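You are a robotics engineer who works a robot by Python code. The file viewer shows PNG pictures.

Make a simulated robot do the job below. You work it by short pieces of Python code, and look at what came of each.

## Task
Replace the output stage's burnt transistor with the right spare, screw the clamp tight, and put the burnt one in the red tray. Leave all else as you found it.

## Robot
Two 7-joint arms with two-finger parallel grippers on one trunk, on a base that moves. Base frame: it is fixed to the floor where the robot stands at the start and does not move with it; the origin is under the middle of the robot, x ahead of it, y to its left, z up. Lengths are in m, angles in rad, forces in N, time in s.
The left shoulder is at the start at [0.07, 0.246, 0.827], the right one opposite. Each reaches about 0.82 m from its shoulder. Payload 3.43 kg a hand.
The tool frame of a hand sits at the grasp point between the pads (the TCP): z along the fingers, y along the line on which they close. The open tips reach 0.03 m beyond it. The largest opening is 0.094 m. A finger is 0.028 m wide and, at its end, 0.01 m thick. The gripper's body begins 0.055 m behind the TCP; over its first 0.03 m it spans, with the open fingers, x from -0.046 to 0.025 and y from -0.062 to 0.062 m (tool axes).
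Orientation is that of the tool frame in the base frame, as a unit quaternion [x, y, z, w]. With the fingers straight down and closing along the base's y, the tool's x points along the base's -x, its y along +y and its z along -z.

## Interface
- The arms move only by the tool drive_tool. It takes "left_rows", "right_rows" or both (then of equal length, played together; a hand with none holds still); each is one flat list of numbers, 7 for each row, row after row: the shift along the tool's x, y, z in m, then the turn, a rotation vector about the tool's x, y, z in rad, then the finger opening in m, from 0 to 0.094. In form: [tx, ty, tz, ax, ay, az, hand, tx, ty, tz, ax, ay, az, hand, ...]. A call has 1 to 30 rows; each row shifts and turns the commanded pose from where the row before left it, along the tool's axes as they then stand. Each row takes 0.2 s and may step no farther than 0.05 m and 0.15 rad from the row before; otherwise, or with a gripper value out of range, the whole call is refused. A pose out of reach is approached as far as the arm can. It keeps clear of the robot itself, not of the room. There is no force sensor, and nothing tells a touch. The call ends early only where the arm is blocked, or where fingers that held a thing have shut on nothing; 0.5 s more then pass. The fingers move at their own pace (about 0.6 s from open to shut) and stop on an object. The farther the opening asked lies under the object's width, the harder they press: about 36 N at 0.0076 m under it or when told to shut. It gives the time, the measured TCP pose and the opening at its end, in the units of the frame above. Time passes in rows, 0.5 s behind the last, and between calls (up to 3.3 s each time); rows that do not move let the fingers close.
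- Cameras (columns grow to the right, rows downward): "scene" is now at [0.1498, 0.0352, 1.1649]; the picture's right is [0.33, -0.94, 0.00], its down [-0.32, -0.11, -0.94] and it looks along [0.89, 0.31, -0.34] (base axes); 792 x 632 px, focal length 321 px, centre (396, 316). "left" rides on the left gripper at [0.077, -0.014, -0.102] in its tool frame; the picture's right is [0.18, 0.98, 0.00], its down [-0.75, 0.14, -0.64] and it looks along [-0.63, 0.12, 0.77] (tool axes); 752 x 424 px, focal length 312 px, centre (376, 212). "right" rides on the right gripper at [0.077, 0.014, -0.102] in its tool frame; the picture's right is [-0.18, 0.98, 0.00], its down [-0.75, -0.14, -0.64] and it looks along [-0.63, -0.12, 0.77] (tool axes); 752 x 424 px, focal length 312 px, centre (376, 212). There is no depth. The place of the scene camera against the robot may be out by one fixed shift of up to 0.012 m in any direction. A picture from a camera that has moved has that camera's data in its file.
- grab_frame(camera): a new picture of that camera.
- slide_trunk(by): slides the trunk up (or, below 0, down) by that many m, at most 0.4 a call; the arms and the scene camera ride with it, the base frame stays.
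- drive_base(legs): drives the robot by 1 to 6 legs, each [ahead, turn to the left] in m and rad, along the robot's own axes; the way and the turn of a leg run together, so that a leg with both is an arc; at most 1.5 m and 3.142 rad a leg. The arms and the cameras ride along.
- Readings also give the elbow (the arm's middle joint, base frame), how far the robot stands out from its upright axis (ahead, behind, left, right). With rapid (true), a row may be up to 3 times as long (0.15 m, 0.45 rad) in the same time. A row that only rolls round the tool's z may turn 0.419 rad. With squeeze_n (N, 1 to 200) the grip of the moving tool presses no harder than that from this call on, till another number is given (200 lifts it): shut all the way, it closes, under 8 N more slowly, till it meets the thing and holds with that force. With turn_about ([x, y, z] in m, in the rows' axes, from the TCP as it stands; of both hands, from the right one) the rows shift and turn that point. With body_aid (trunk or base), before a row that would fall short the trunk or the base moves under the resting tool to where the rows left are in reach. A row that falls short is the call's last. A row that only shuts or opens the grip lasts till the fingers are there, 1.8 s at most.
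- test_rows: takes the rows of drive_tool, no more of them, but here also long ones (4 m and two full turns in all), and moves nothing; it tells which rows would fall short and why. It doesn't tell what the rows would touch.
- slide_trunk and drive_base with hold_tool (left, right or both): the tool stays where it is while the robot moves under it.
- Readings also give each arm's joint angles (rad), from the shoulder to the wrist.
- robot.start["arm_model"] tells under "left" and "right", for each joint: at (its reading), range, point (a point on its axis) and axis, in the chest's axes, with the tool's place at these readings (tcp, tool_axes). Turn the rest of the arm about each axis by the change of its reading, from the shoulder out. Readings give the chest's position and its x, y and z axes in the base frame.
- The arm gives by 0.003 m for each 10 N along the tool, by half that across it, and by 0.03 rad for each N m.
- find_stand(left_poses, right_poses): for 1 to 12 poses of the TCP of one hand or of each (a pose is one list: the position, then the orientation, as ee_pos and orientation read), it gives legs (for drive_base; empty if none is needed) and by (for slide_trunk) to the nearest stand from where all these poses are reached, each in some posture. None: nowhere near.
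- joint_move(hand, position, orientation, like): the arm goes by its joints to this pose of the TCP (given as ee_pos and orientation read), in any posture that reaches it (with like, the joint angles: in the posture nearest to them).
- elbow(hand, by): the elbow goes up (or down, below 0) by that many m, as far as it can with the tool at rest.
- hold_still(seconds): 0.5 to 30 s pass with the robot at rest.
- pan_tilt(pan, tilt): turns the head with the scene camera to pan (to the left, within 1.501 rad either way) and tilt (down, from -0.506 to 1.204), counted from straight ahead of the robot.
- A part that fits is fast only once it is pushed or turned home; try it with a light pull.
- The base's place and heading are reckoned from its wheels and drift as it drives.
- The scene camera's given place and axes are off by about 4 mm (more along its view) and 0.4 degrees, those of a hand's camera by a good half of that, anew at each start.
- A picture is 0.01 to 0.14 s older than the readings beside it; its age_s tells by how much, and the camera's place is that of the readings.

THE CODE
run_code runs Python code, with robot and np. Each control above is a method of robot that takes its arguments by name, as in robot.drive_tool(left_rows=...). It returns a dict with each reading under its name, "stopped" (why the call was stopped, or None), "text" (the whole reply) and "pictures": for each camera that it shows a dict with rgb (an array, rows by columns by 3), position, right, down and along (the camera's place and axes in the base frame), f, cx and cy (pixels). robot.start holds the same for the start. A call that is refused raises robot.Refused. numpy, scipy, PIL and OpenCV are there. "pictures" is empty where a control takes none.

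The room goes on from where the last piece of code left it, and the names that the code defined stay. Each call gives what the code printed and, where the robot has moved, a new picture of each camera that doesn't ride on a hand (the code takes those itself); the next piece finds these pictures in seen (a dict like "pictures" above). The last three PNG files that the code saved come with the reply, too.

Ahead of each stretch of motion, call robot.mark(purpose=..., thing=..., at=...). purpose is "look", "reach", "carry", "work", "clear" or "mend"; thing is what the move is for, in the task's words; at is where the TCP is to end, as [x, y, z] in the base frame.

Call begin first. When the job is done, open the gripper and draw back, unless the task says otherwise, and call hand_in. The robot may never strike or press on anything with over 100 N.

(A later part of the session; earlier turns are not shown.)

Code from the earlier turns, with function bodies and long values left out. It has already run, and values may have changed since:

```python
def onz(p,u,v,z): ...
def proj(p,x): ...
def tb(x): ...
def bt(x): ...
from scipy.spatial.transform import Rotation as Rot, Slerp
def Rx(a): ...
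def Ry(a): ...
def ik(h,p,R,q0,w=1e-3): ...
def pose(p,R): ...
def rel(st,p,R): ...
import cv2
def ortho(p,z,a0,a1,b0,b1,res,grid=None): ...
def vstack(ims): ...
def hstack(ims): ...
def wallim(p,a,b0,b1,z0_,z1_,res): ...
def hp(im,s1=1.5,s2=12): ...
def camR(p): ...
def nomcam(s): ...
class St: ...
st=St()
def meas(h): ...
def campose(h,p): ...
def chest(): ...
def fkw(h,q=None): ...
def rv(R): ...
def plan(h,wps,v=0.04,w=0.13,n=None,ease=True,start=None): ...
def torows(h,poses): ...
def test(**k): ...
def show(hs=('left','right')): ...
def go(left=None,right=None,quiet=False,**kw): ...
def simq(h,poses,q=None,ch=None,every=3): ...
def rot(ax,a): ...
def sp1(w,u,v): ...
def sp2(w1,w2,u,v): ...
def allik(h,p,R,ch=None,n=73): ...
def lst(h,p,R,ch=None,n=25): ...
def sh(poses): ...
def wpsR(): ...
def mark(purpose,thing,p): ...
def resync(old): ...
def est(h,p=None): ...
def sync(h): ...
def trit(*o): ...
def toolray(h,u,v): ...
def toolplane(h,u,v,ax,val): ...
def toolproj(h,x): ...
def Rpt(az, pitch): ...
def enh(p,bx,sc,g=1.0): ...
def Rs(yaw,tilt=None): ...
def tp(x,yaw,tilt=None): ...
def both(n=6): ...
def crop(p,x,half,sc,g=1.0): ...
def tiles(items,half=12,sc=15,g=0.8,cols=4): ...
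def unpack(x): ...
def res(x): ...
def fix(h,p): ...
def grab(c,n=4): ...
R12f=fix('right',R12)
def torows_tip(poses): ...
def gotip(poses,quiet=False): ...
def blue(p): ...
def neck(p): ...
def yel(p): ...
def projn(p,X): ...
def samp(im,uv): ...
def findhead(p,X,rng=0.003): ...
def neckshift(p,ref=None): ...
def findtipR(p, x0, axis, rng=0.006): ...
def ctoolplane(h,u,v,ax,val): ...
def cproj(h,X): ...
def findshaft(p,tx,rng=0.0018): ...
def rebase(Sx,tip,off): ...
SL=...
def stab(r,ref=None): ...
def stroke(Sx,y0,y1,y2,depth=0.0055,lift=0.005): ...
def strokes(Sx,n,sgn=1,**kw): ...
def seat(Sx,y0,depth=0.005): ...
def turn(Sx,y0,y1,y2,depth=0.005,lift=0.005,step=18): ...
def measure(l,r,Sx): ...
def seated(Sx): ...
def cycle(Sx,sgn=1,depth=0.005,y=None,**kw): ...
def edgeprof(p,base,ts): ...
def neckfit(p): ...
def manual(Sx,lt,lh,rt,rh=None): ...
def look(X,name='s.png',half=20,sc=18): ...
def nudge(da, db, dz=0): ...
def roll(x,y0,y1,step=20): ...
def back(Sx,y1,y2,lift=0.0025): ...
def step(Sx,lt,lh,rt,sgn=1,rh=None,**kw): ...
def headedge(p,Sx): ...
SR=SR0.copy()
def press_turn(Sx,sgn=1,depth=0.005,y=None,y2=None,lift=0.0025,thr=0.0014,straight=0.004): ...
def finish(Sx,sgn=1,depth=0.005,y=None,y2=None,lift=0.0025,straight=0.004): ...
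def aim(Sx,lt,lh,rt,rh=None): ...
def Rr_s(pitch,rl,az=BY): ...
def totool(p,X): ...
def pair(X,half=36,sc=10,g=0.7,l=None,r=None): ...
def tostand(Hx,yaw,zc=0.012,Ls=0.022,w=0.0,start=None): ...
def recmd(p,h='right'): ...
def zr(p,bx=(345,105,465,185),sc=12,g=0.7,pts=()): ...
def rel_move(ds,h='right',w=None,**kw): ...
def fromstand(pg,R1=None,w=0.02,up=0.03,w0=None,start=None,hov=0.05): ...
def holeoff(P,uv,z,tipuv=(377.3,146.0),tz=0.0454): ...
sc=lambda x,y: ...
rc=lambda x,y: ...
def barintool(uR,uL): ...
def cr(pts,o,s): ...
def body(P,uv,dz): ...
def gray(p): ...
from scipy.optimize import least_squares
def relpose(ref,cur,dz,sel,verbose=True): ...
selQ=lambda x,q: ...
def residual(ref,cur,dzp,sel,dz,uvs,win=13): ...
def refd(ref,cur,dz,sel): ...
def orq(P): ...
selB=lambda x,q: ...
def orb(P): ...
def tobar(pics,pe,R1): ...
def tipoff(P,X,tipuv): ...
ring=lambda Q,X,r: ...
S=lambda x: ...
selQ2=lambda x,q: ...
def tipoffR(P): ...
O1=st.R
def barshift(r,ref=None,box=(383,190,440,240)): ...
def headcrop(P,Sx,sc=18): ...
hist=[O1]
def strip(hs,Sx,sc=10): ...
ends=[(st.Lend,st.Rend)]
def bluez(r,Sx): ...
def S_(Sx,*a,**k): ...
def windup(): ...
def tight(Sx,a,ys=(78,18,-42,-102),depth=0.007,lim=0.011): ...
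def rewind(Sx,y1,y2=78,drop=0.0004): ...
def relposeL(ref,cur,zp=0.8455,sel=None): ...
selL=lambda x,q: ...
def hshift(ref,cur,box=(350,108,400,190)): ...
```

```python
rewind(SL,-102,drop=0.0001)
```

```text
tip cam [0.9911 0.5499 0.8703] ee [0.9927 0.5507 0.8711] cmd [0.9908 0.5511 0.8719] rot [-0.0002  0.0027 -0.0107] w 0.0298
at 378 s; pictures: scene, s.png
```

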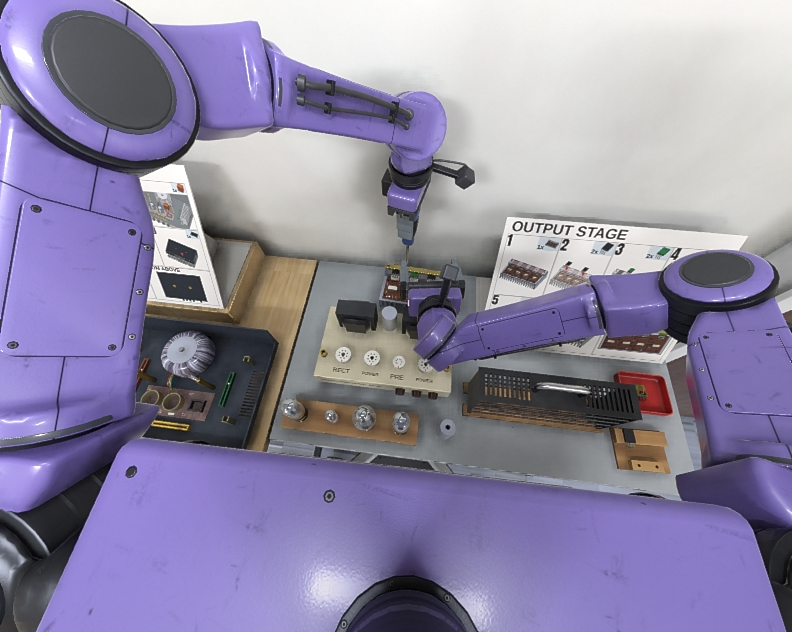

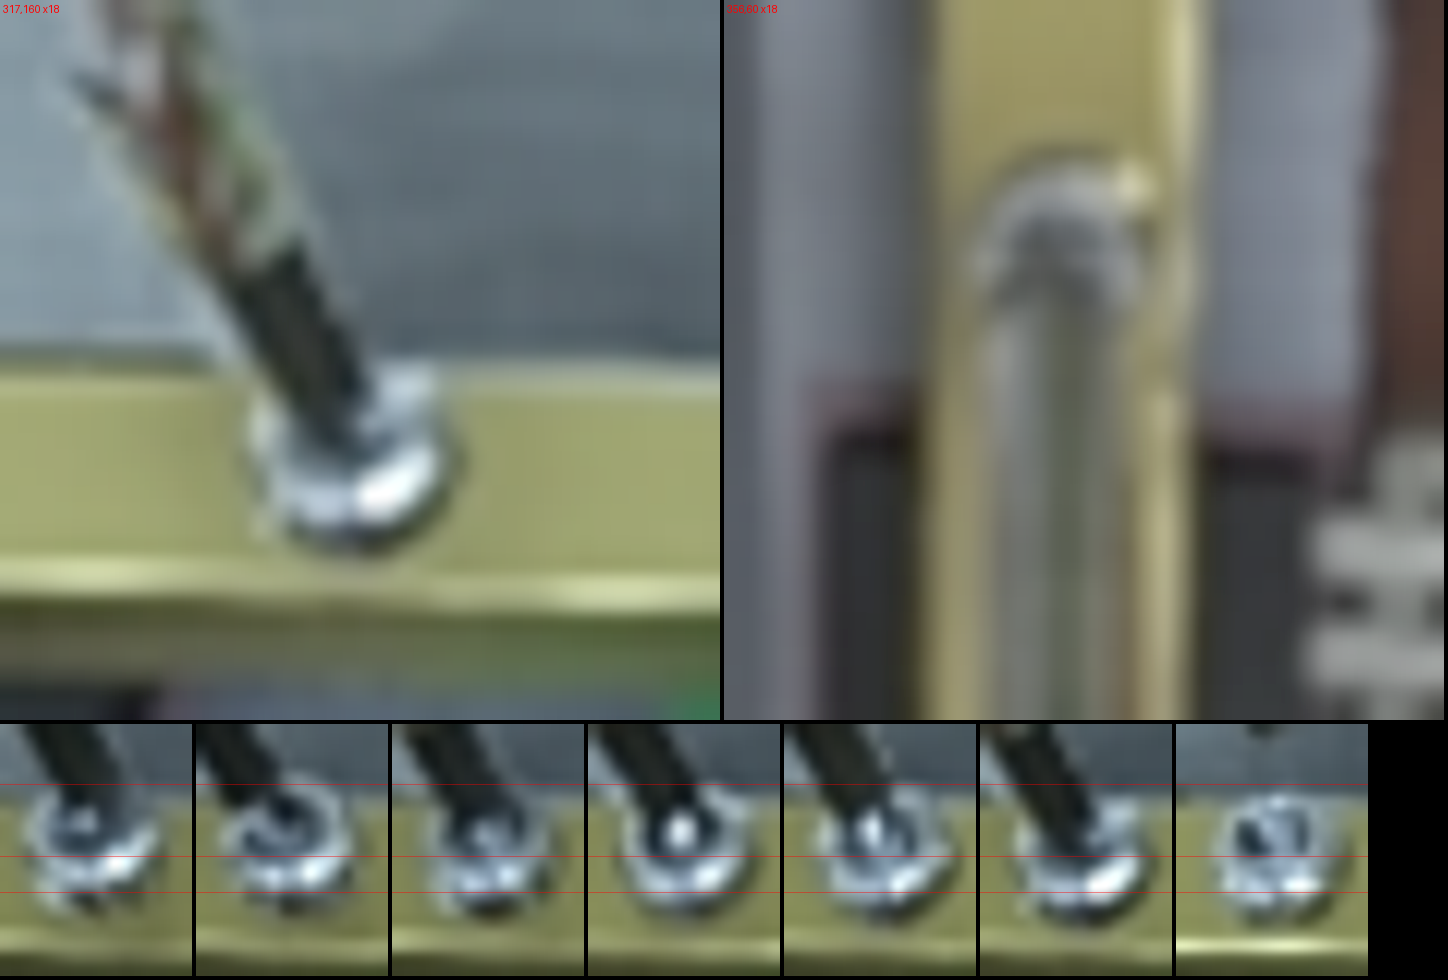

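```python
y=tight(SL,((1054,268),(1062,252),(335,425),(350,432)),ys=(78,33,-12,-57,-102),depth=0.008)
if y==-102:
    ends.append((st.L,st.R))
    for l,r in ends: print(relposeL(ends[-2][0],l,sel=selL))
hstack([zr(r,(170,0,400,200),1,1.0).resize((276,240)) for l,r in st.seq]).save('e.png')
```

```text
off [0.3 0.6 0.8] res [ 0.3  0.2 -0.7 -0.2 -0.7] tip [-0.0027 -0.0003  0.1748] rh [336.4444 184.    ] hl [0.9908 0.5504 0.8694]
  tip cam [0.9919 0.5523 0.8669] ee [0.9926 0.5513 0.8676] cmd [0.9908 0.5511 0.8614] rot [ 0.001  -0.0046 -0.0055] w 0.0298
sunk 2.1 wind -0.0057 [-1.1904 -0.3503]
  tip cam [0.9904 0.551  0.8669] ee [0.9927 0.5512 0.8674] cmd [0.9908 0.5511 0.8614] rot [-0.0021  0.004   0.0089] w 0.0298
yaw 33 sunk 2.3 wind 0.0084 excess 0.0129 stage px [0.01 0.16] q7 1.778
TIGHT?
at 381 s; pictures: scene, t.png, e.png
```

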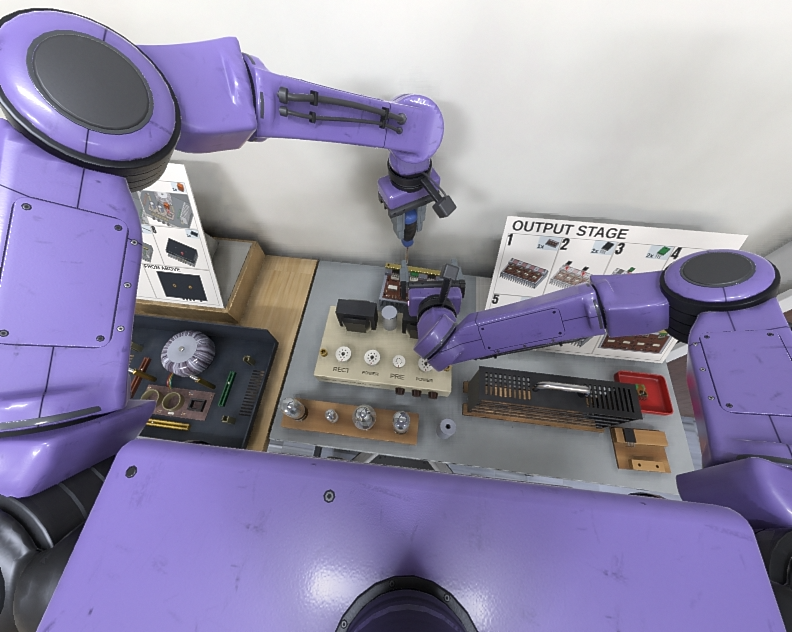

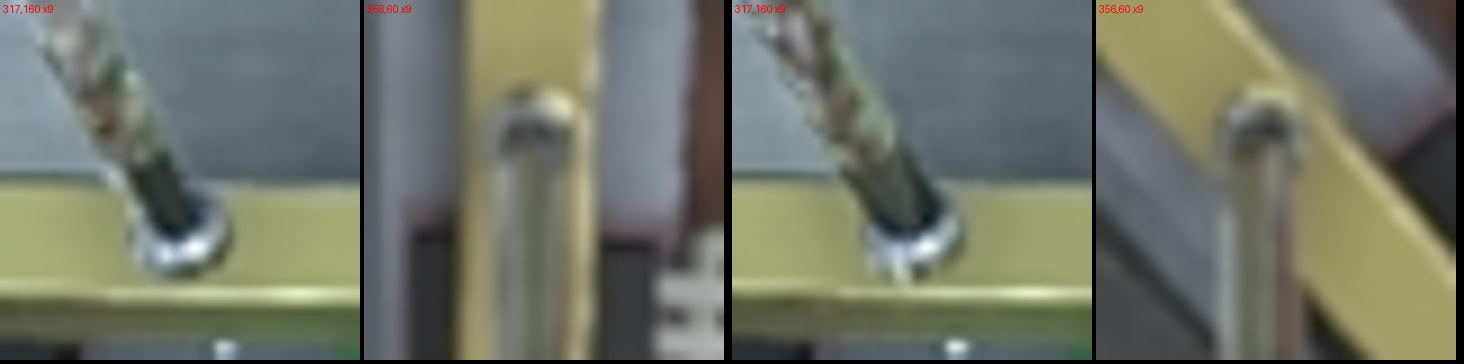

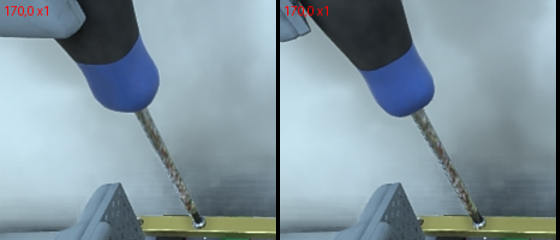

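```python
y=tight(SL,None,ys=(33,3,-27),depth=0.008,lim=0.025)
hstack([zr(r,(170,0,400,200),1,1.0).resize((276,240)) for l,r in st.seq]+[zr(l,(320,90,430,200),2,1.0).resize((240,240)) for l,r in st.seq]).save('e.png')
```

```text
tip cam [0.9904 0.551  0.8669] ee [0.9927 0.5512 0.8674] cmd [0.9908 0.5511 0.8614] rot [-0.0021  0.004   0.0089] w 0.0298
sunk 2.3 wind 0.0084 [-1.1856 -0.1976]
  tip cam [0.9906 0.5523 0.8662] ee [0.9907 0.5518 0.8673] cmd [0.9908 0.5511 0.8614] rot [0.0049 0.0034 0.0126] w 0.0298
yaw 3 sunk 2.7 wind 0.0133 excess 0.0161 stage px [ 0.52 -0.12] q7 1.34
  tip cam [0.9906 0.554  0.866 ] ee [0.9923 0.5527 0.8665] cmd [0.9908 0.5511 0.8614] rot [0.0042 0.0032 0.0161] w 0.0298
yaw -27 sunk 3.2 wind 0.0174 excess 0.0185 stage px [0.2  0.05] q7 0.878
at 383 s; pictures: scene, t.png, e.png
```

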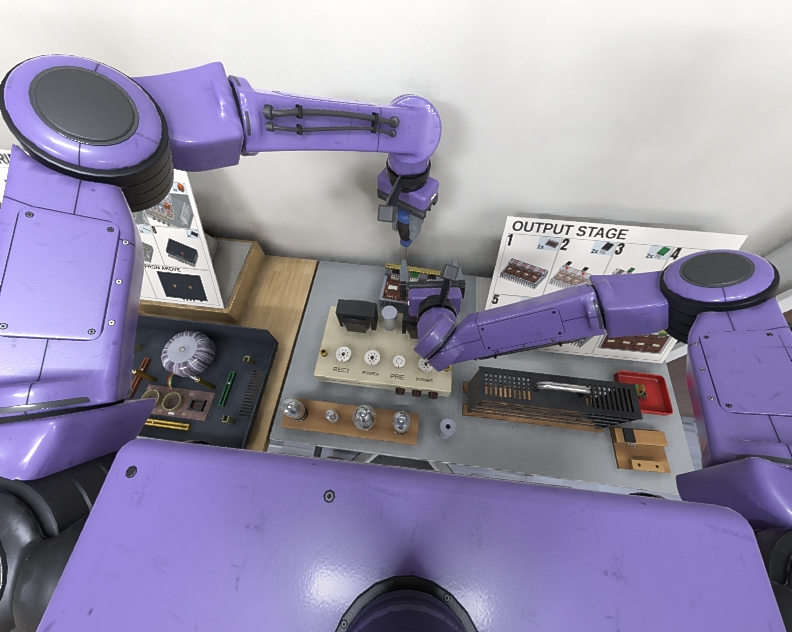

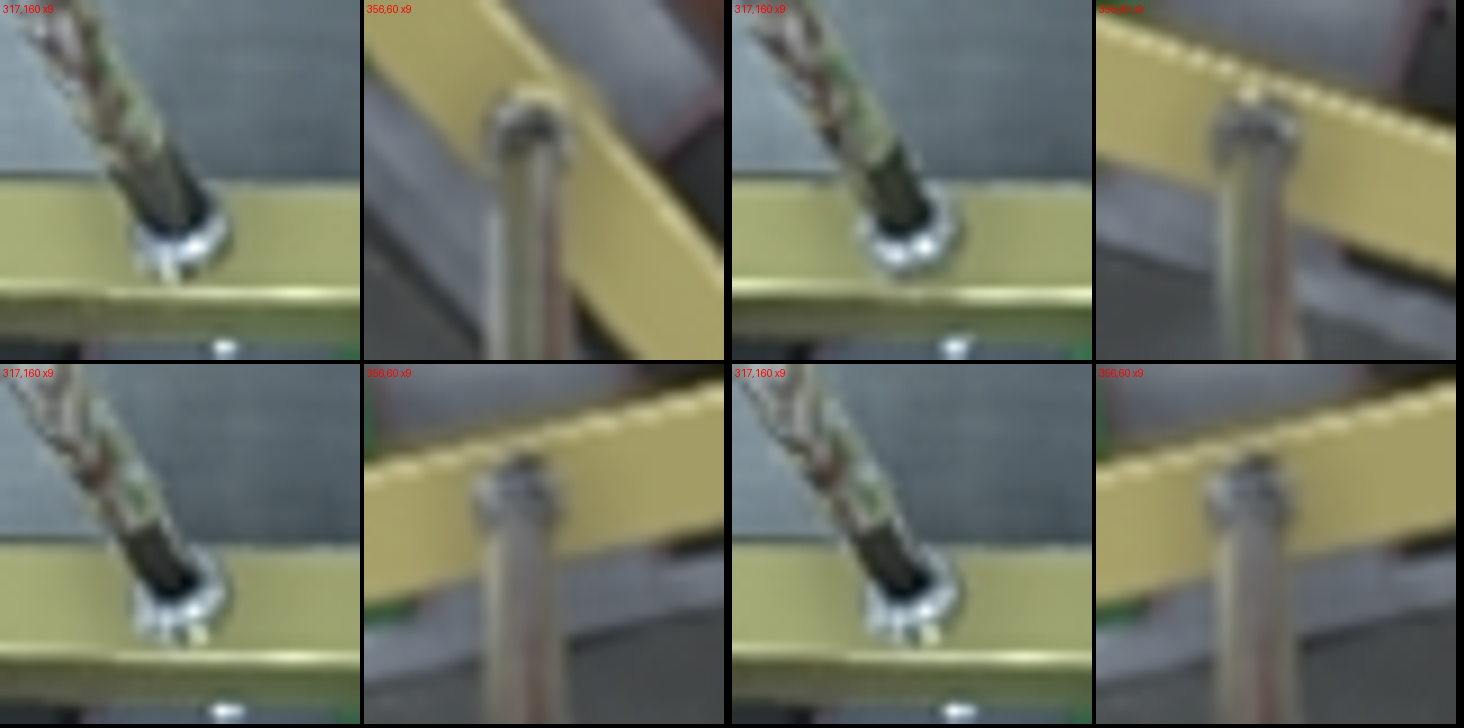

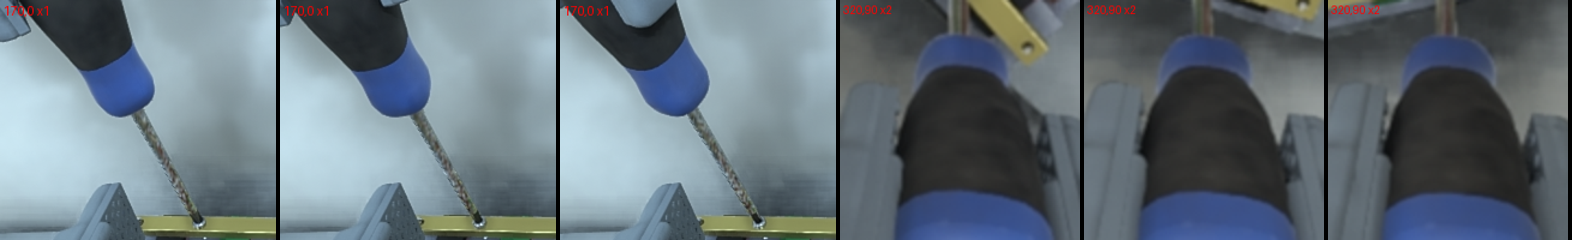

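```python
y=tight(SL,None,ys=(-27,-42,-57),depth=0.008,lim=0.027)
hstack([zr(r,(170,0,400,200),1,1.0).resize((276,240)) for l,r in st.seq]+[zr(l,(320,90,430,200),2,1.0).resize((240,240)) for l,r in st.seq]).save('e.png')
```

```text
tip cam [0.9906 0.554  0.866 ] ee [0.9923 0.5527 0.8665] cmd [0.9908 0.5511 0.8614] rot [0.0042 0.0032 0.0161] w 0.0298
sunk 3.2 wind 0.0174 [-0.9806 -0.142 ]
  tip cam [0.9918 0.5537 0.8668] ee [0.9923 0.5529 0.8674] cmd [0.9908 0.5511 0.8614] rot [-0.0002  0.0051  0.0248] w 0.0298
yaw -42 sunk 2.3 wind 0.0245 excess 0.0248 stage px [-0.18 -0.09] q7 0.635
  tip cam [0.992  0.5526 0.8661] ee [0.9936 0.5545 0.8683] cmd [0.9908 0.5511 0.8614] rot [ 0.0064 -0.0058  0.0293] w 0.0304
yaw -57 sunk 2.2 wind 0.0295 excess 0.029 stage px [ 0.25 -0.14] q7 0.421
TIGHT?
at 384 s; pictures: scene, t.png, e.png
```

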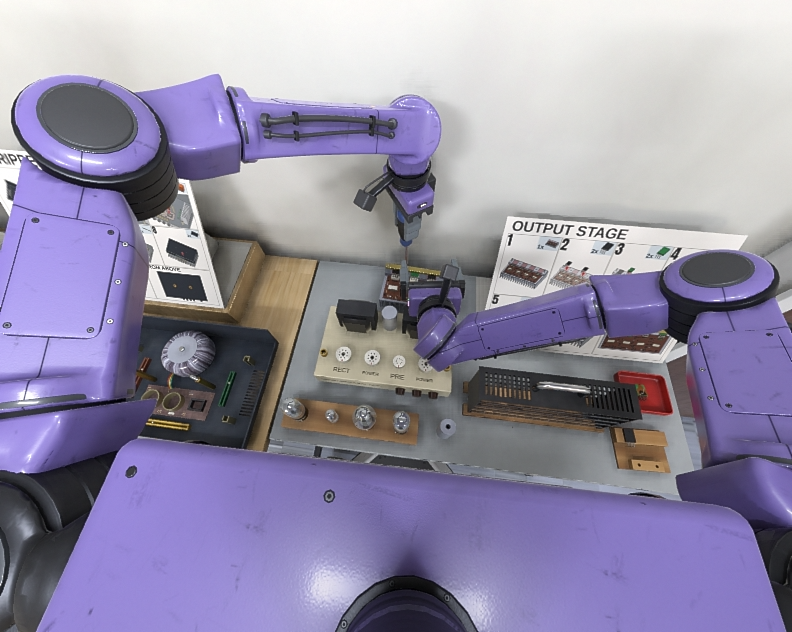

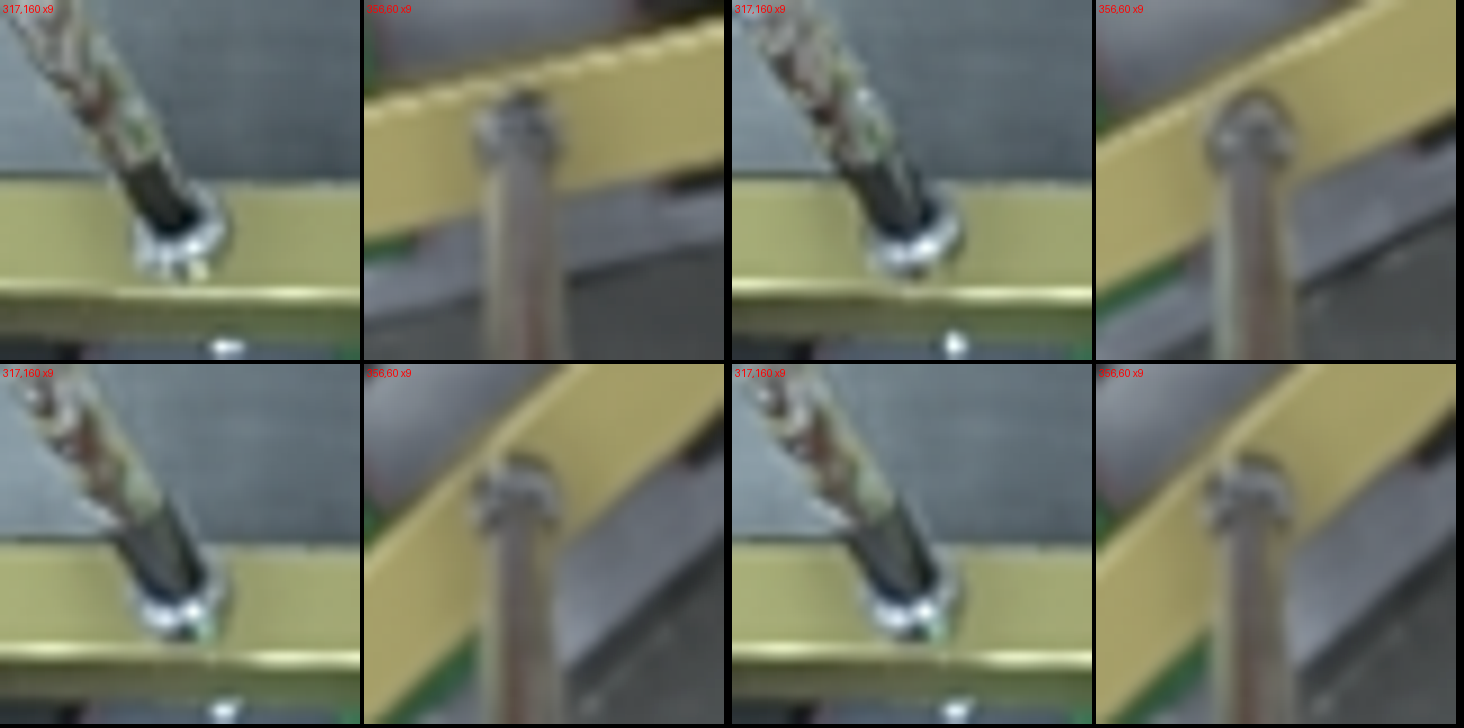

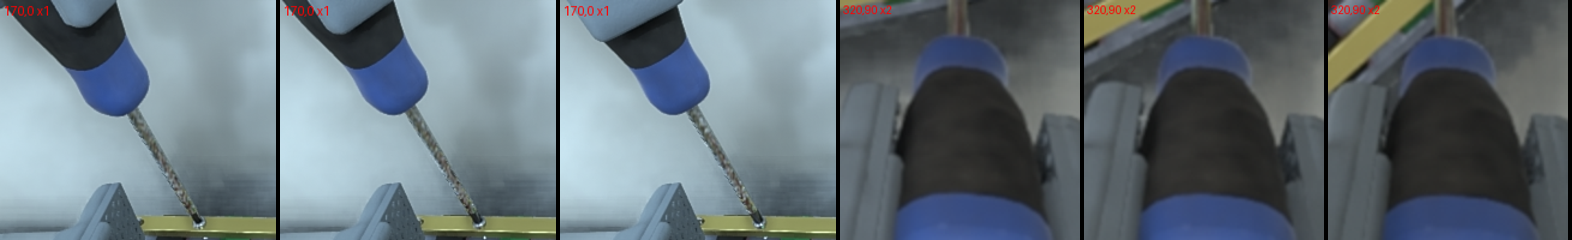

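```python
histL2=hist;endsL=ends;seqL=st.seq
st.tip=np.array([-0.002,-0.0006,0.1745]);
Rc=st.cmd['left'][1];X=SL+[0,0,-0.008];st.cmd['left']=(X-Rc@st.tip,Rc)
mark('clear','left clamp screw',tp(SL+[0,0,0.012],-52)[0])
gotip([tp(X+[0,0,0.002],-52),tp(SL,-52),tp(SL+[0,0,0.012],-52)],quiet=True)
w=[tp(0.5*(SL+SR)+[0,0,0.018],20),tp(SR+[0,0.003,0.012],74),tp(SR+[0,0,0.0035],78)]
mark('reach','right clamp screw',w[-1][0])
go(left=plan('left',w,v=0.03,w=0.14))
im=look(SR,None);hist=[O1];ends=[]
vstack([im,hstack([headcrop(P,SL,14) for P in (st.R,R12f,O1)])]).save('s.png');print((proj(R12f,bt(SR))-(np.round(proj(R12f,bt([SR[0],SR[1],0.8695])))-[20,24]))*18)
```

```text
t 389.4
left p [0.9726 0.4608 1.0504] err mm [ 1.4215 -2.2517  0.6975] rot [ 0.0058  0.0023 -0.005 ] w 0.0299 q [2.112, -0.232, 0.67, 1.126, -0.236, -1.236, 2.522] elb [0.7293 0.6714 1.3702]
  tip cam [0.9842 0.464  0.8754] ee [0.9854 0.4636 0.8764] cmd [0.9844 0.4649 0.8757] rot [ 0.0042  0.0011 -0.0032] w 0.0299
[370.8966 393.7396]
at 389 s; pictures: scene, s.png
```

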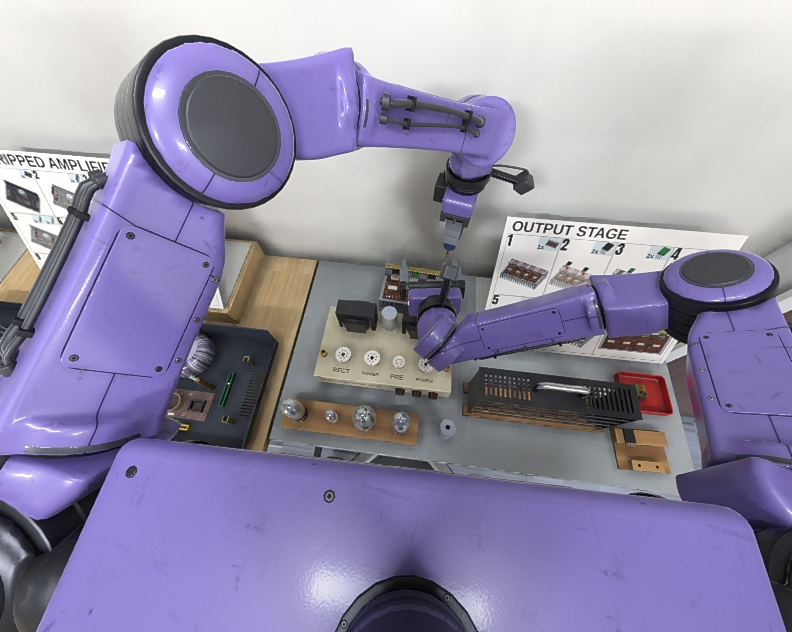

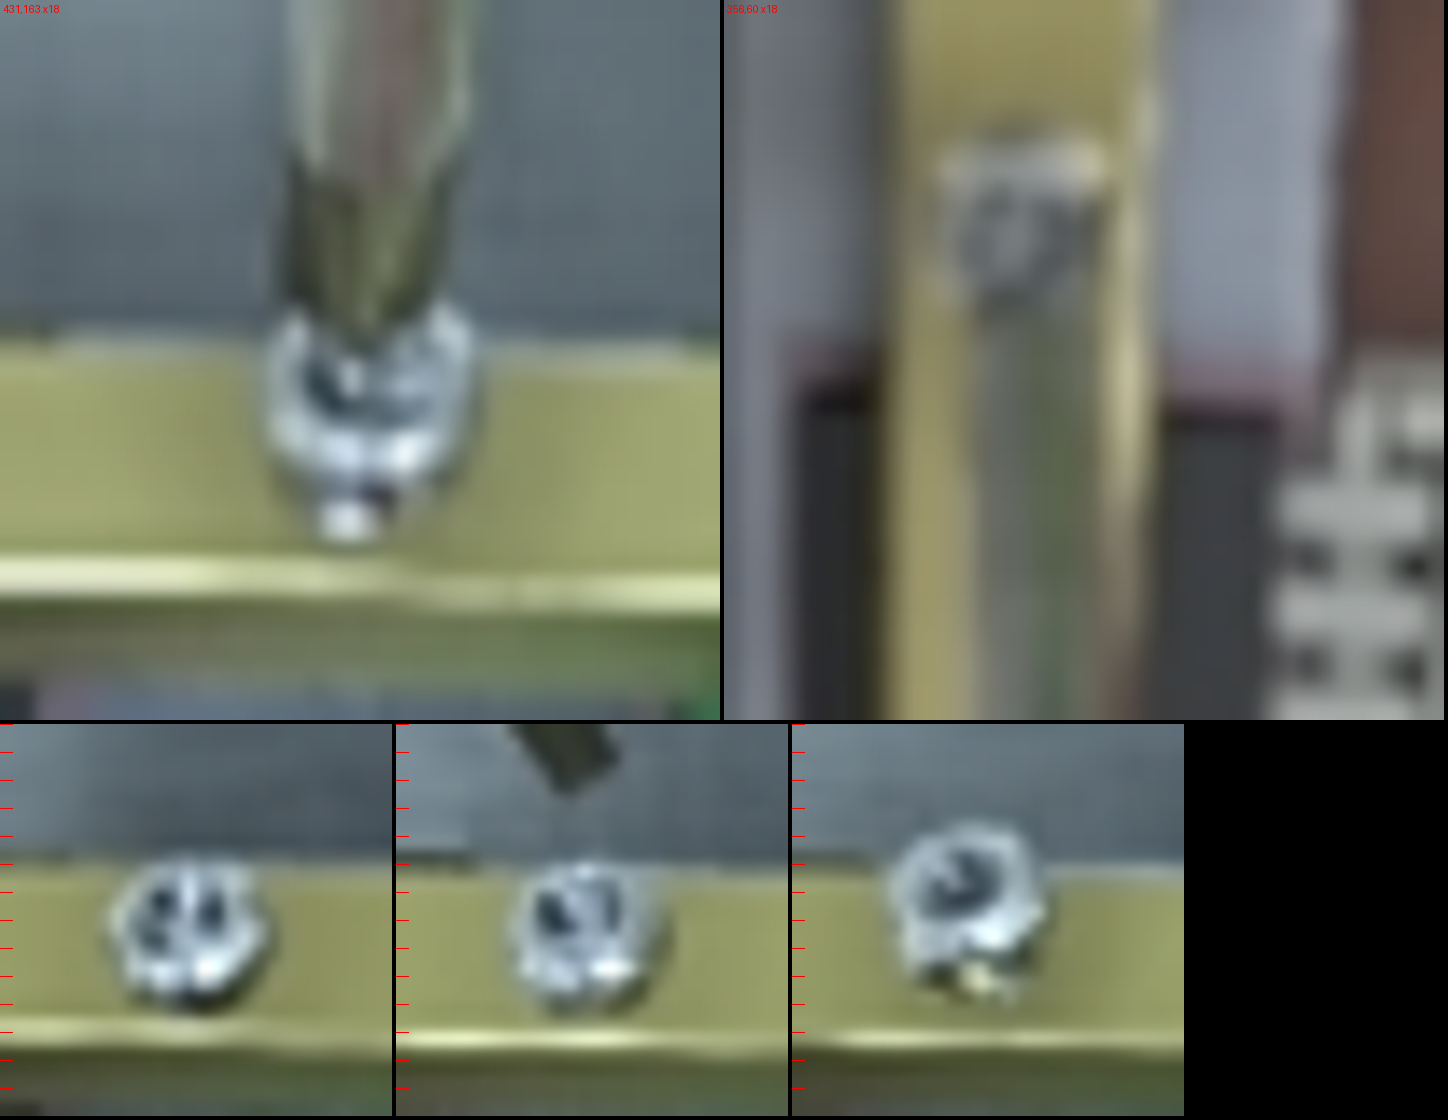

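```python
mark('work','right clamp screw',tp(SR,78)[0])
def S_(Sx,*a,**k):
    k.setdefault('depth',0.006);k.setdefault('thr',0.0008)
    if step(Sx,a[0],a[1],a[2],-1,rh=a[3],**k):
        ends.append((st.Lend,st.Rend))
        try: print([round(relposeL(ends[0][0],l,sel=selL)[0][2],2) for l,r in ends])
        except Exception as e: print(e)
S_(SR,(1042,262),(1020,232),(365,332),(370,380),depth=0.0055)
```

```text
off [-1.3  0.3  4.2] res [-0.3  0.3  0.9 -0.1  0.7] tip [-0.0023 -0.0011  0.1735] rh [451.5556 184.1111] hl [0.9859 0.4639 0.8722]
  tip cam [0.9852 0.4636 0.8702] ee [0.9861 0.4634 0.8711] cmd [0.9844 0.4649 0.8667] rot [-0.0006 -0.0015 -0.0077] w 0.0299
  sunk mm 1.5
  tip cam [0.9878 0.467  0.8701] ee [0.9872 0.4658 0.8704] cmd [0.9844 0.4649 0.8667] rot [ 0.0081 -0.0092 -0.0001] w 0.0299
  end sunk mm 1.5
  tip cam [0.9869 0.4648 0.8737] ee [0.9861 0.4644 0.8745] cmd [0.9844 0.4649 0.8743] rot [-0.0018 -0.     -0.0062] w 0.0299
[0.9844 0.4649 0.8718]
head [0.9868 0.4635 0.8718] 0.19 tip [-0.0003 -0.0039  0.1745] 0.29 | off L [3.1 0.7 2.1] off R [3.3 0.9 1.9] 0.34 dz -1.4 => [3.2 0.9 2.5]
[np.float64(0.0)]
at 396 s; pictures: scene, s.png
```

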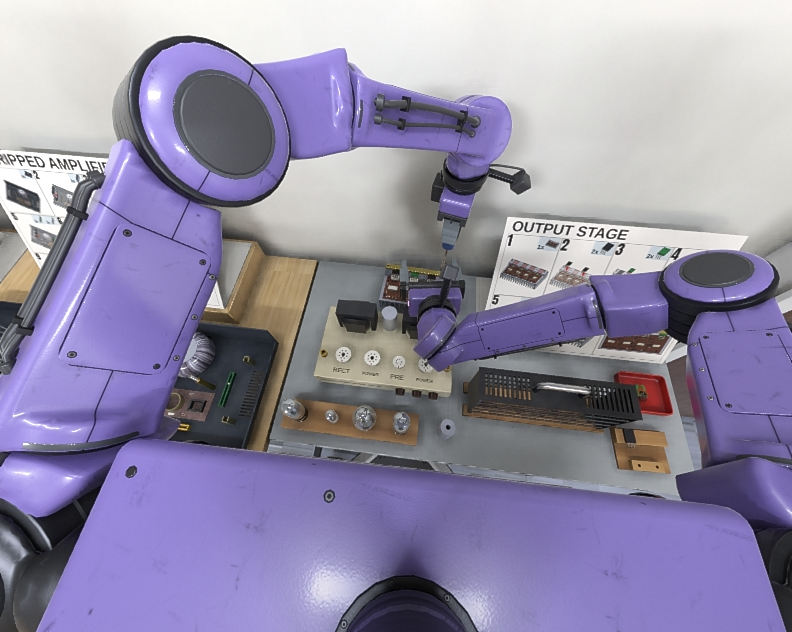

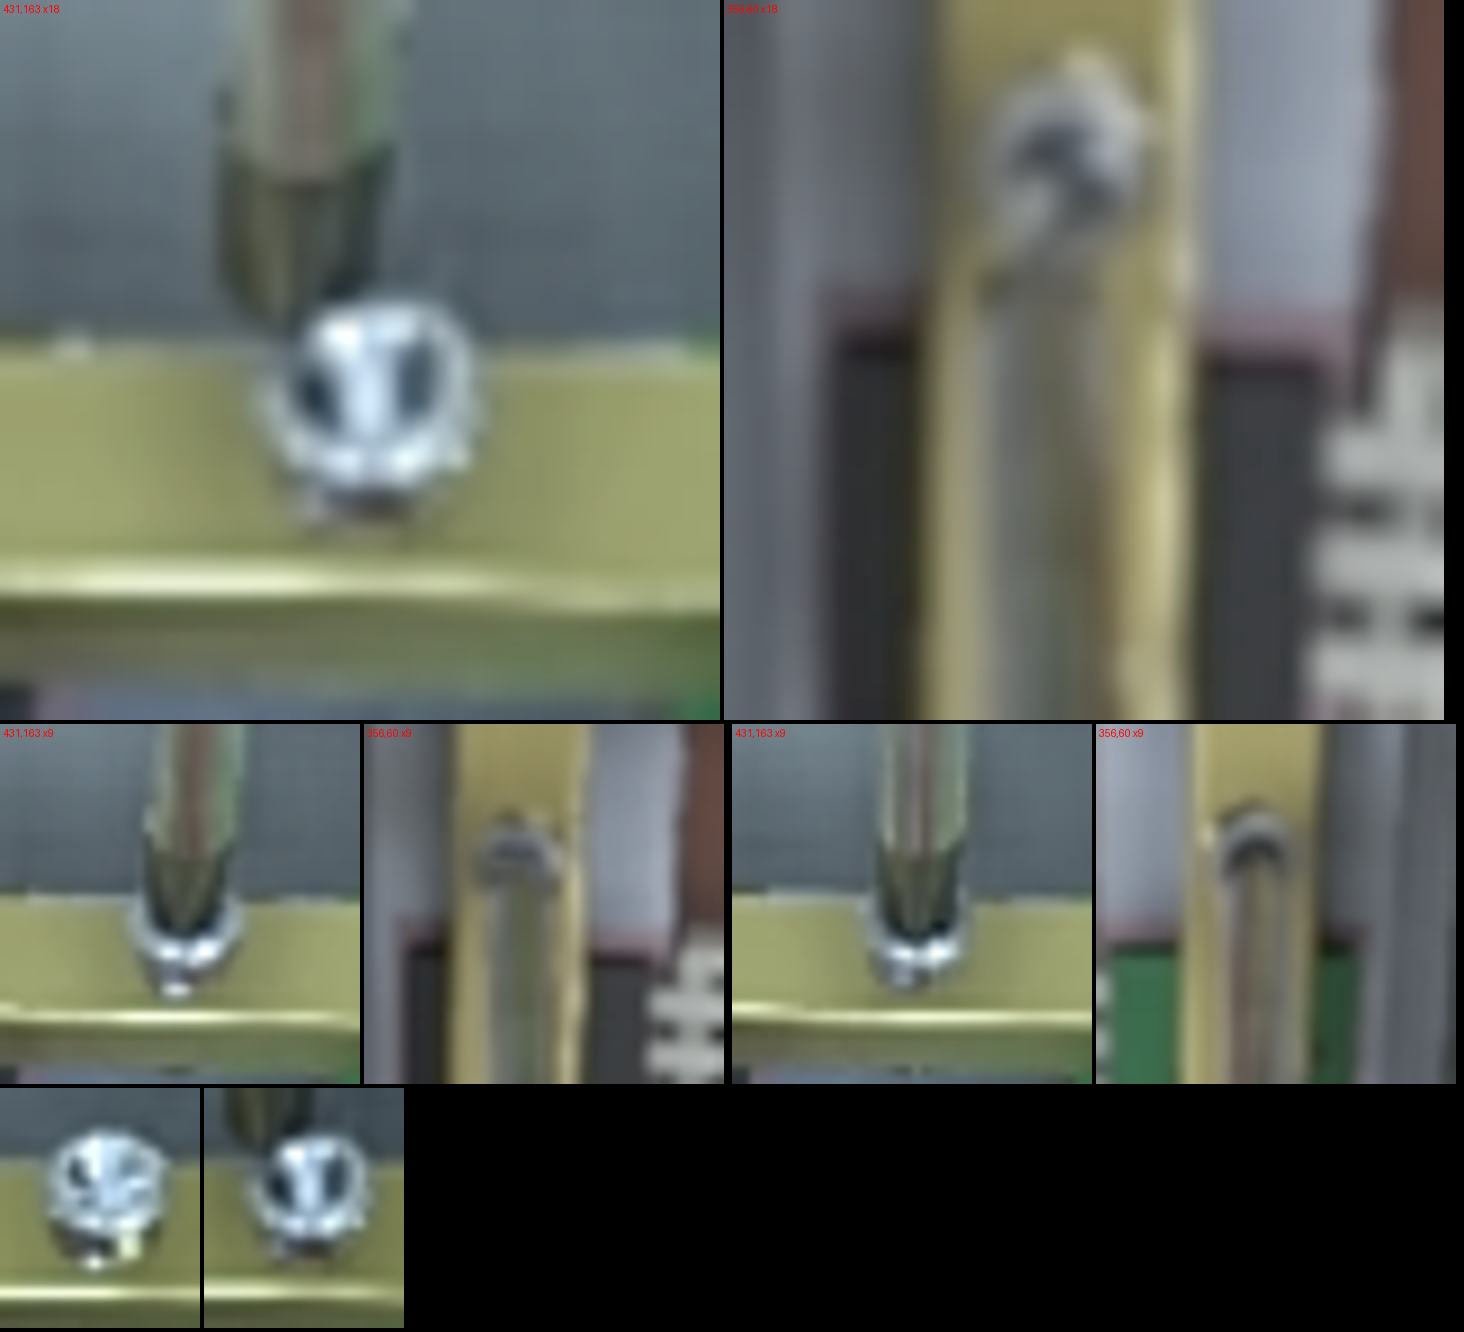

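```python
S_(SR,(1042,268),(1064,172),(296,328),(372,383))
```

```text
off [0.9 3.  2.5] res [ 0.  -0.8  0.   0.2  0.3] tip [-0.0019 -0.0011  0.174 ] rh [451.6667 184.2778] hl [0.9866 0.4636 0.8718]
  tip cam [0.9871 0.4626 0.8688] ee [0.9861 0.4624 0.8696] cmd [0.9844 0.4649 0.8658] rot [-0.0004 -0.002  -0.0055] w 0.0299
  sunk mm 2.6
  tip cam [0.9866 0.4644 0.8694] ee [0.9866 0.4657 0.8698] cmd [0.9844 0.4649 0.8658] rot [ 0.0104 -0.0115  0.0008] w 0.0299
  end sunk mm 1.8
  tip cam [0.9858 0.4625 0.8745] ee [0.9853 0.4645 0.8749] cmd [0.9844 0.4649 0.8739] rot [ 0.     -0.0017 -0.0095] w 0.0299
[0.9844 0.4649 0.8714]
head [0.9868 0.4636 0.8714] 0.16 tip [-0.005  -0.0044  0.1745] 0.3 | off L [3.1 1.7 3.4] off R [1.7 2.2 3.1] 0.27 dz -3.7 => [3.3 2.1 3.6]
[np.float64(0.0), np.float64(-0.48)]
at 402 s; pictures: scene, s.png
```

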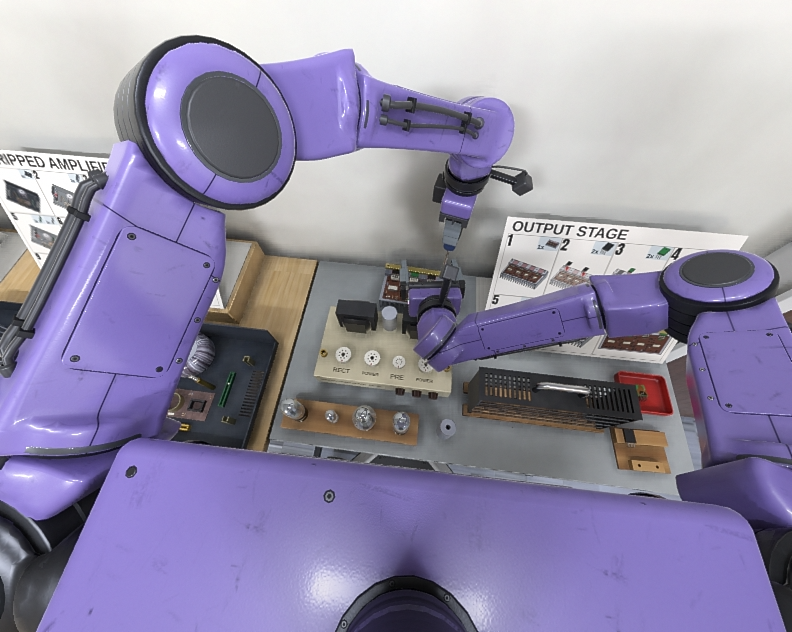

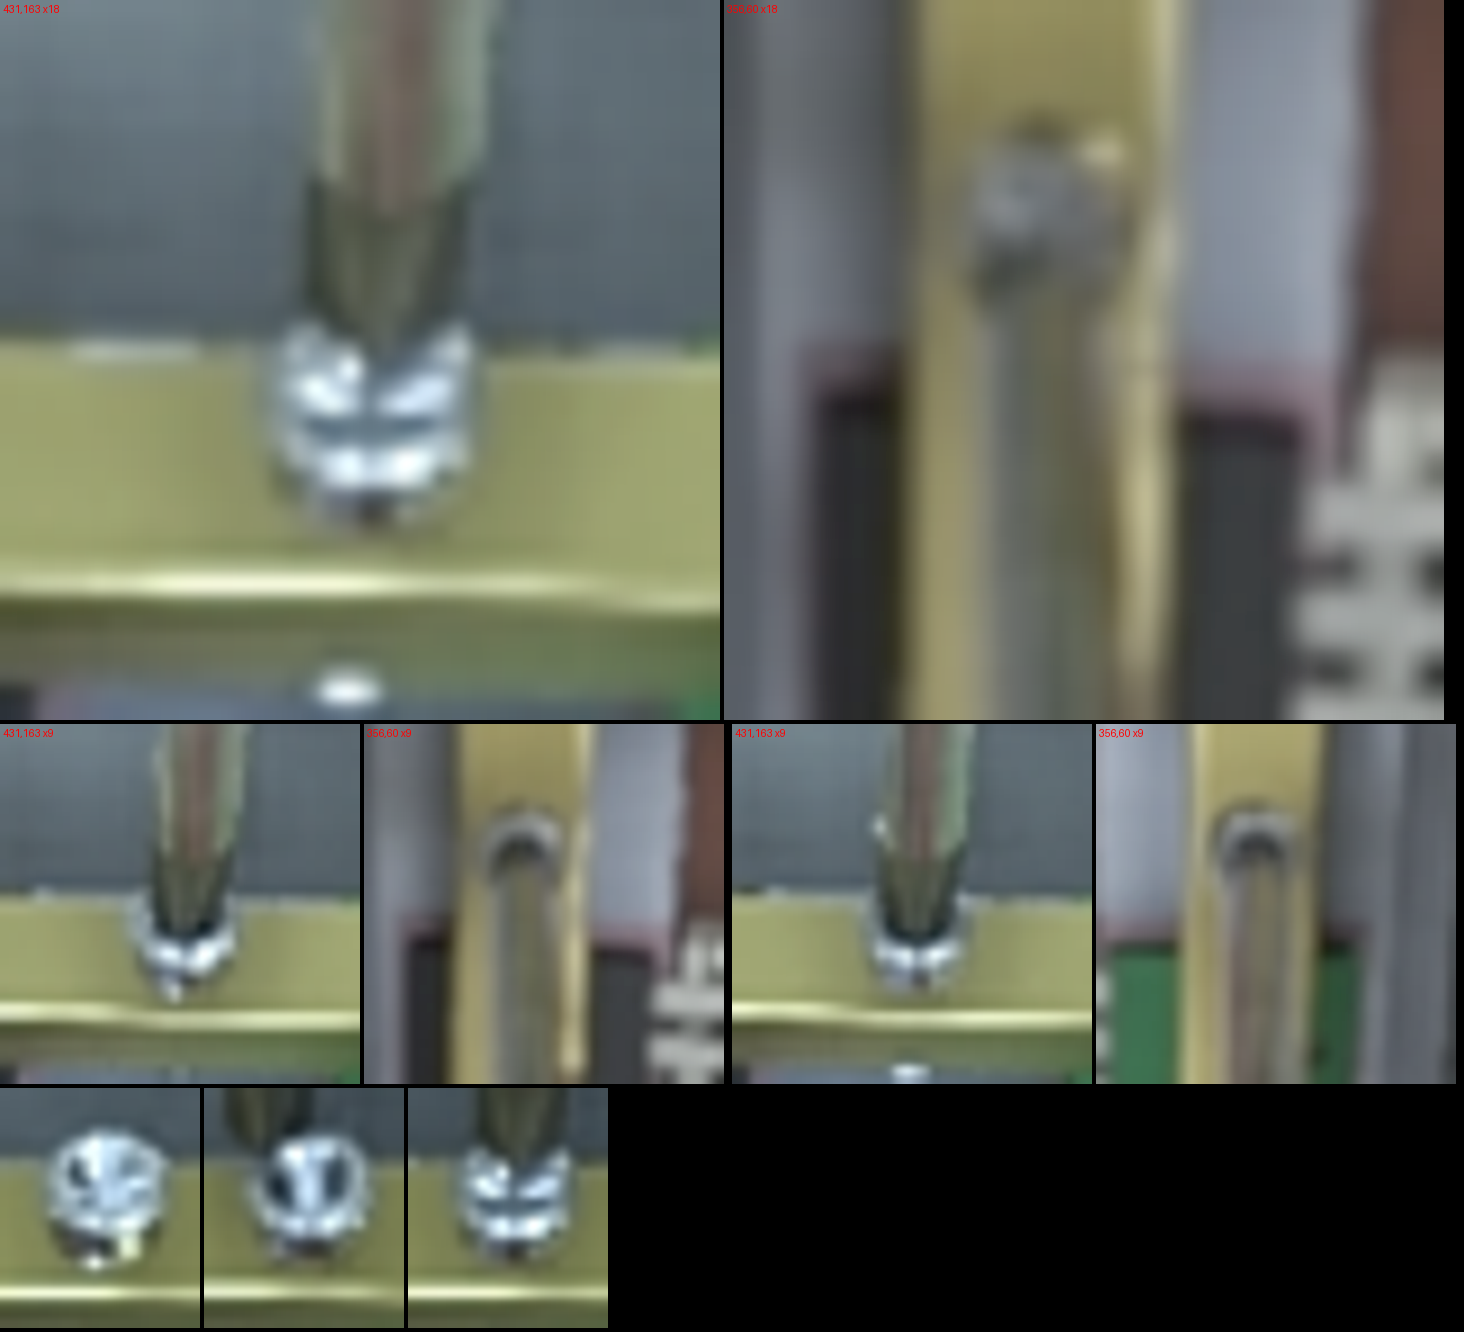

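```python
S_(SR,(1042,265),(1043,222),(381,350),(374,393))
```

```text
off [-0.2 -0.1  3.5] res [ 0.1 -1.4 -0.3  0.4  0.2] tip [-0.0014 -0.0011  0.1742] rh [451.7778 184.8333] hl [0.9863 0.463  0.8714]
  tip cam [0.9857 0.4637 0.8695] ee [0.9869 0.4638 0.8689] cmd [0.9844 0.4649 0.8654] rot [ 0.0006 -0.0068  0.0003] w 0.0299
  sunk mm 2.2
  tip cam [0.9872 0.4649 0.8686] ee [0.9868 0.4643 0.8684] cmd [0.9844 0.4649 0.8654] rot [ 0.0019 -0.0031  0.0009] w 0.0299
  end sunk mm 2.5
  tip cam [0.9854 0.4633 0.8731] ee [0.9864 0.4632 0.8731] cmd [0.9844 0.4649 0.8735] rot [ 0.0029  0.0009 -0.006 ] w 0.0299
[0.9844 0.4649 0.871 ]
head [0.986  0.4642 0.871 ] 0.15 tip [-0.0002 -0.0056  0.1745] 0.29 | off L [ 3.6 -3.2  2.4] off R [ 2.1 -2.7  2.1] 0.23 dz -3.7 => [ 3.7 -2.8  2.4]
[np.float64(0.0), np.float64(-0.48), np.float64(-0.44)]
at 408 s; pictures: scene, s.png
```

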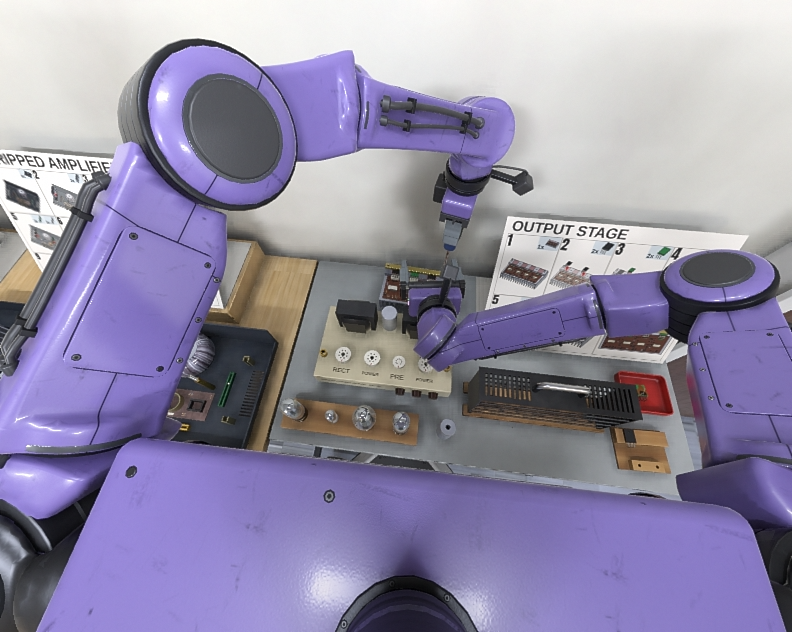

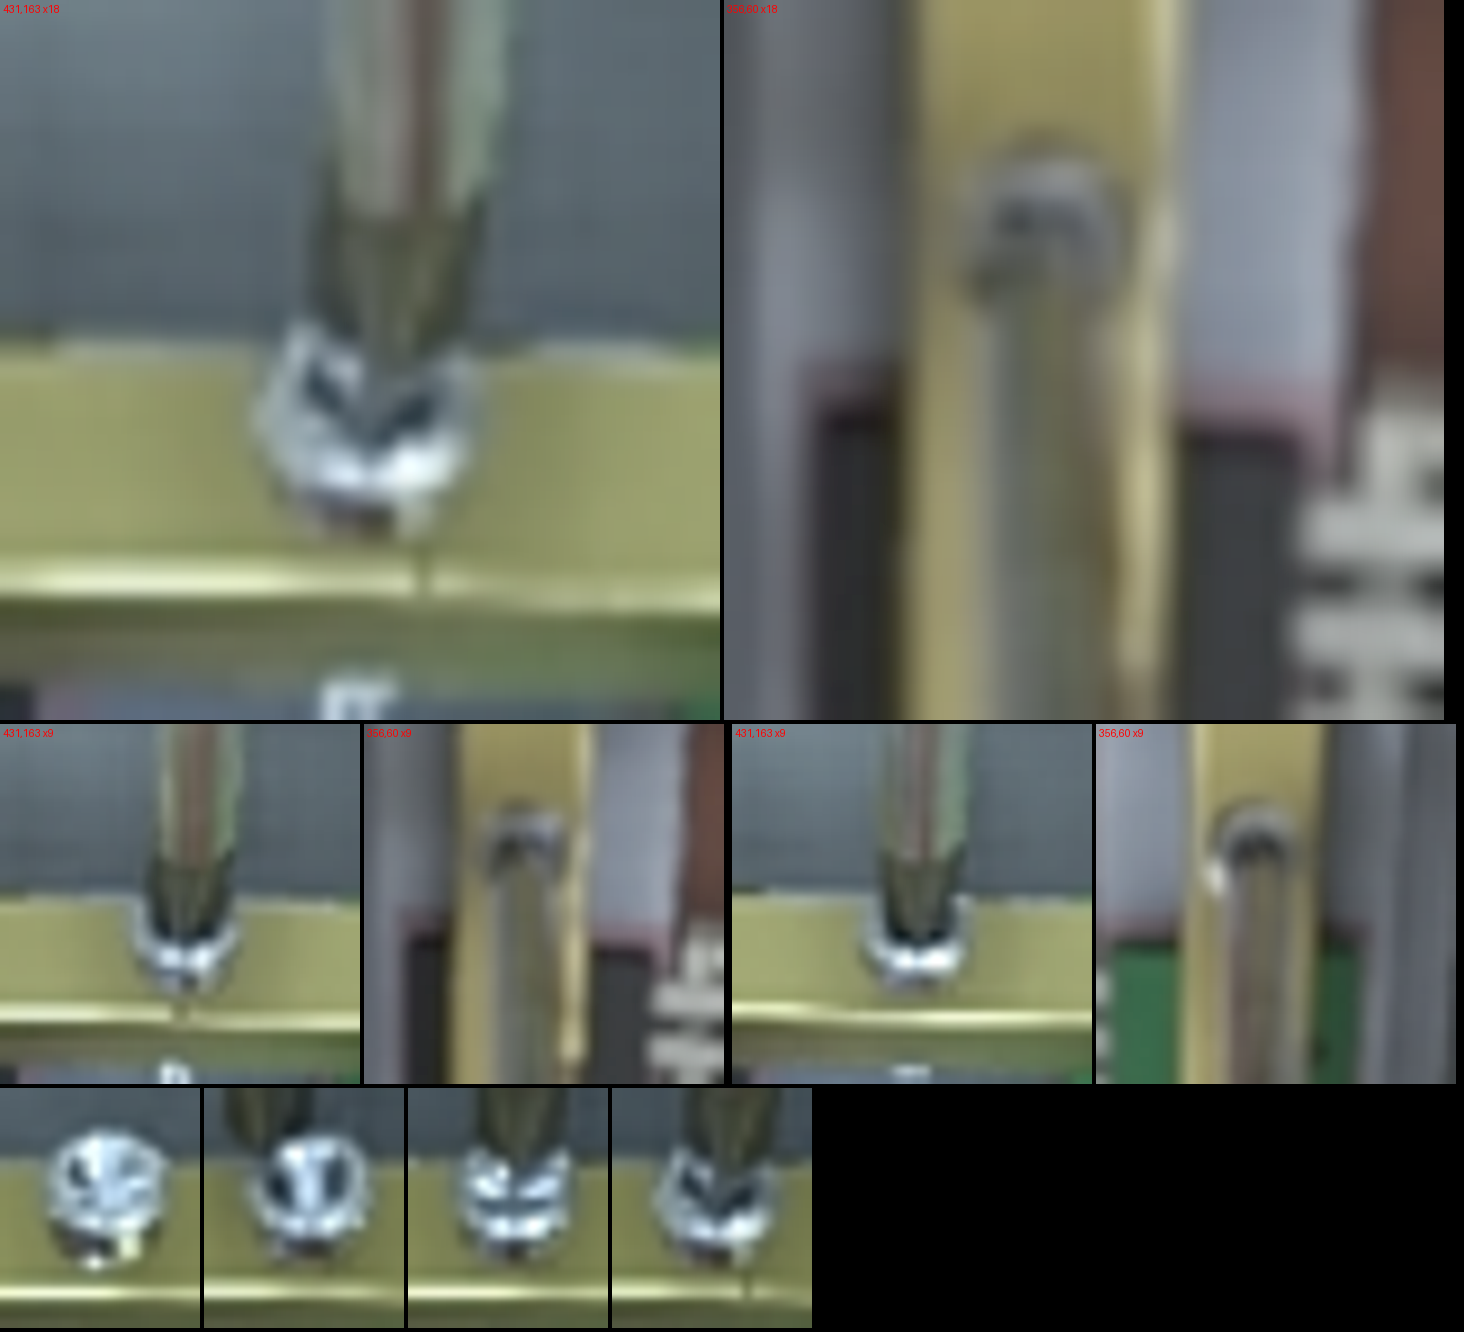

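```python
S_(SR,(1042,260),(1043,235),(392,365),(370,398))
```

```text
off [-0.2 -0.7  2.5] res [ 0.1 -1.5 -0.1  0.4  0.4] tip [-0.0011 -0.0012  0.1741] rh [451.5556 185.1111] hl [0.9857 0.4639 0.871 ]
  tip cam [0.9866 0.4642 0.8696] ee [0.9867 0.4638 0.8686] cmd [0.9844 0.4649 0.865 ] rot [-0.0007 -0.0048 -0.0075] w 0.0299
  sunk mm 1.9
  tip cam [0.9872 0.4636 0.8687] ee [0.9879 0.4642 0.8684] cmd [0.9844 0.4649 0.865 ] rot [ 0.0045 -0.0018  0.0015] w 0.0299
  end sunk mm 2.0
  tip cam [0.9865 0.4644 0.8726] ee [0.9878 0.464  0.8717] cmd [0.9844 0.4649 0.8731] rot [-0.0027  0.0019 -0.0023] w 0.0299
[0.9844 0.4649 0.8706]
head [0.9871 0.4648 0.8706] 0.15 tip [-0.0041 -0.0048  0.1745] 0.29 | off L [3.5 1.3 2.3] off R [1.9 1.8 2. ] 0.3 dz -4.0 => [3.7 1.7 1.9]
[np.float64(0.0), np.float64(-0.48), np.float64(-0.44), np.float64(-0.63)]
at 415 s; pictures: scene, s.png
```

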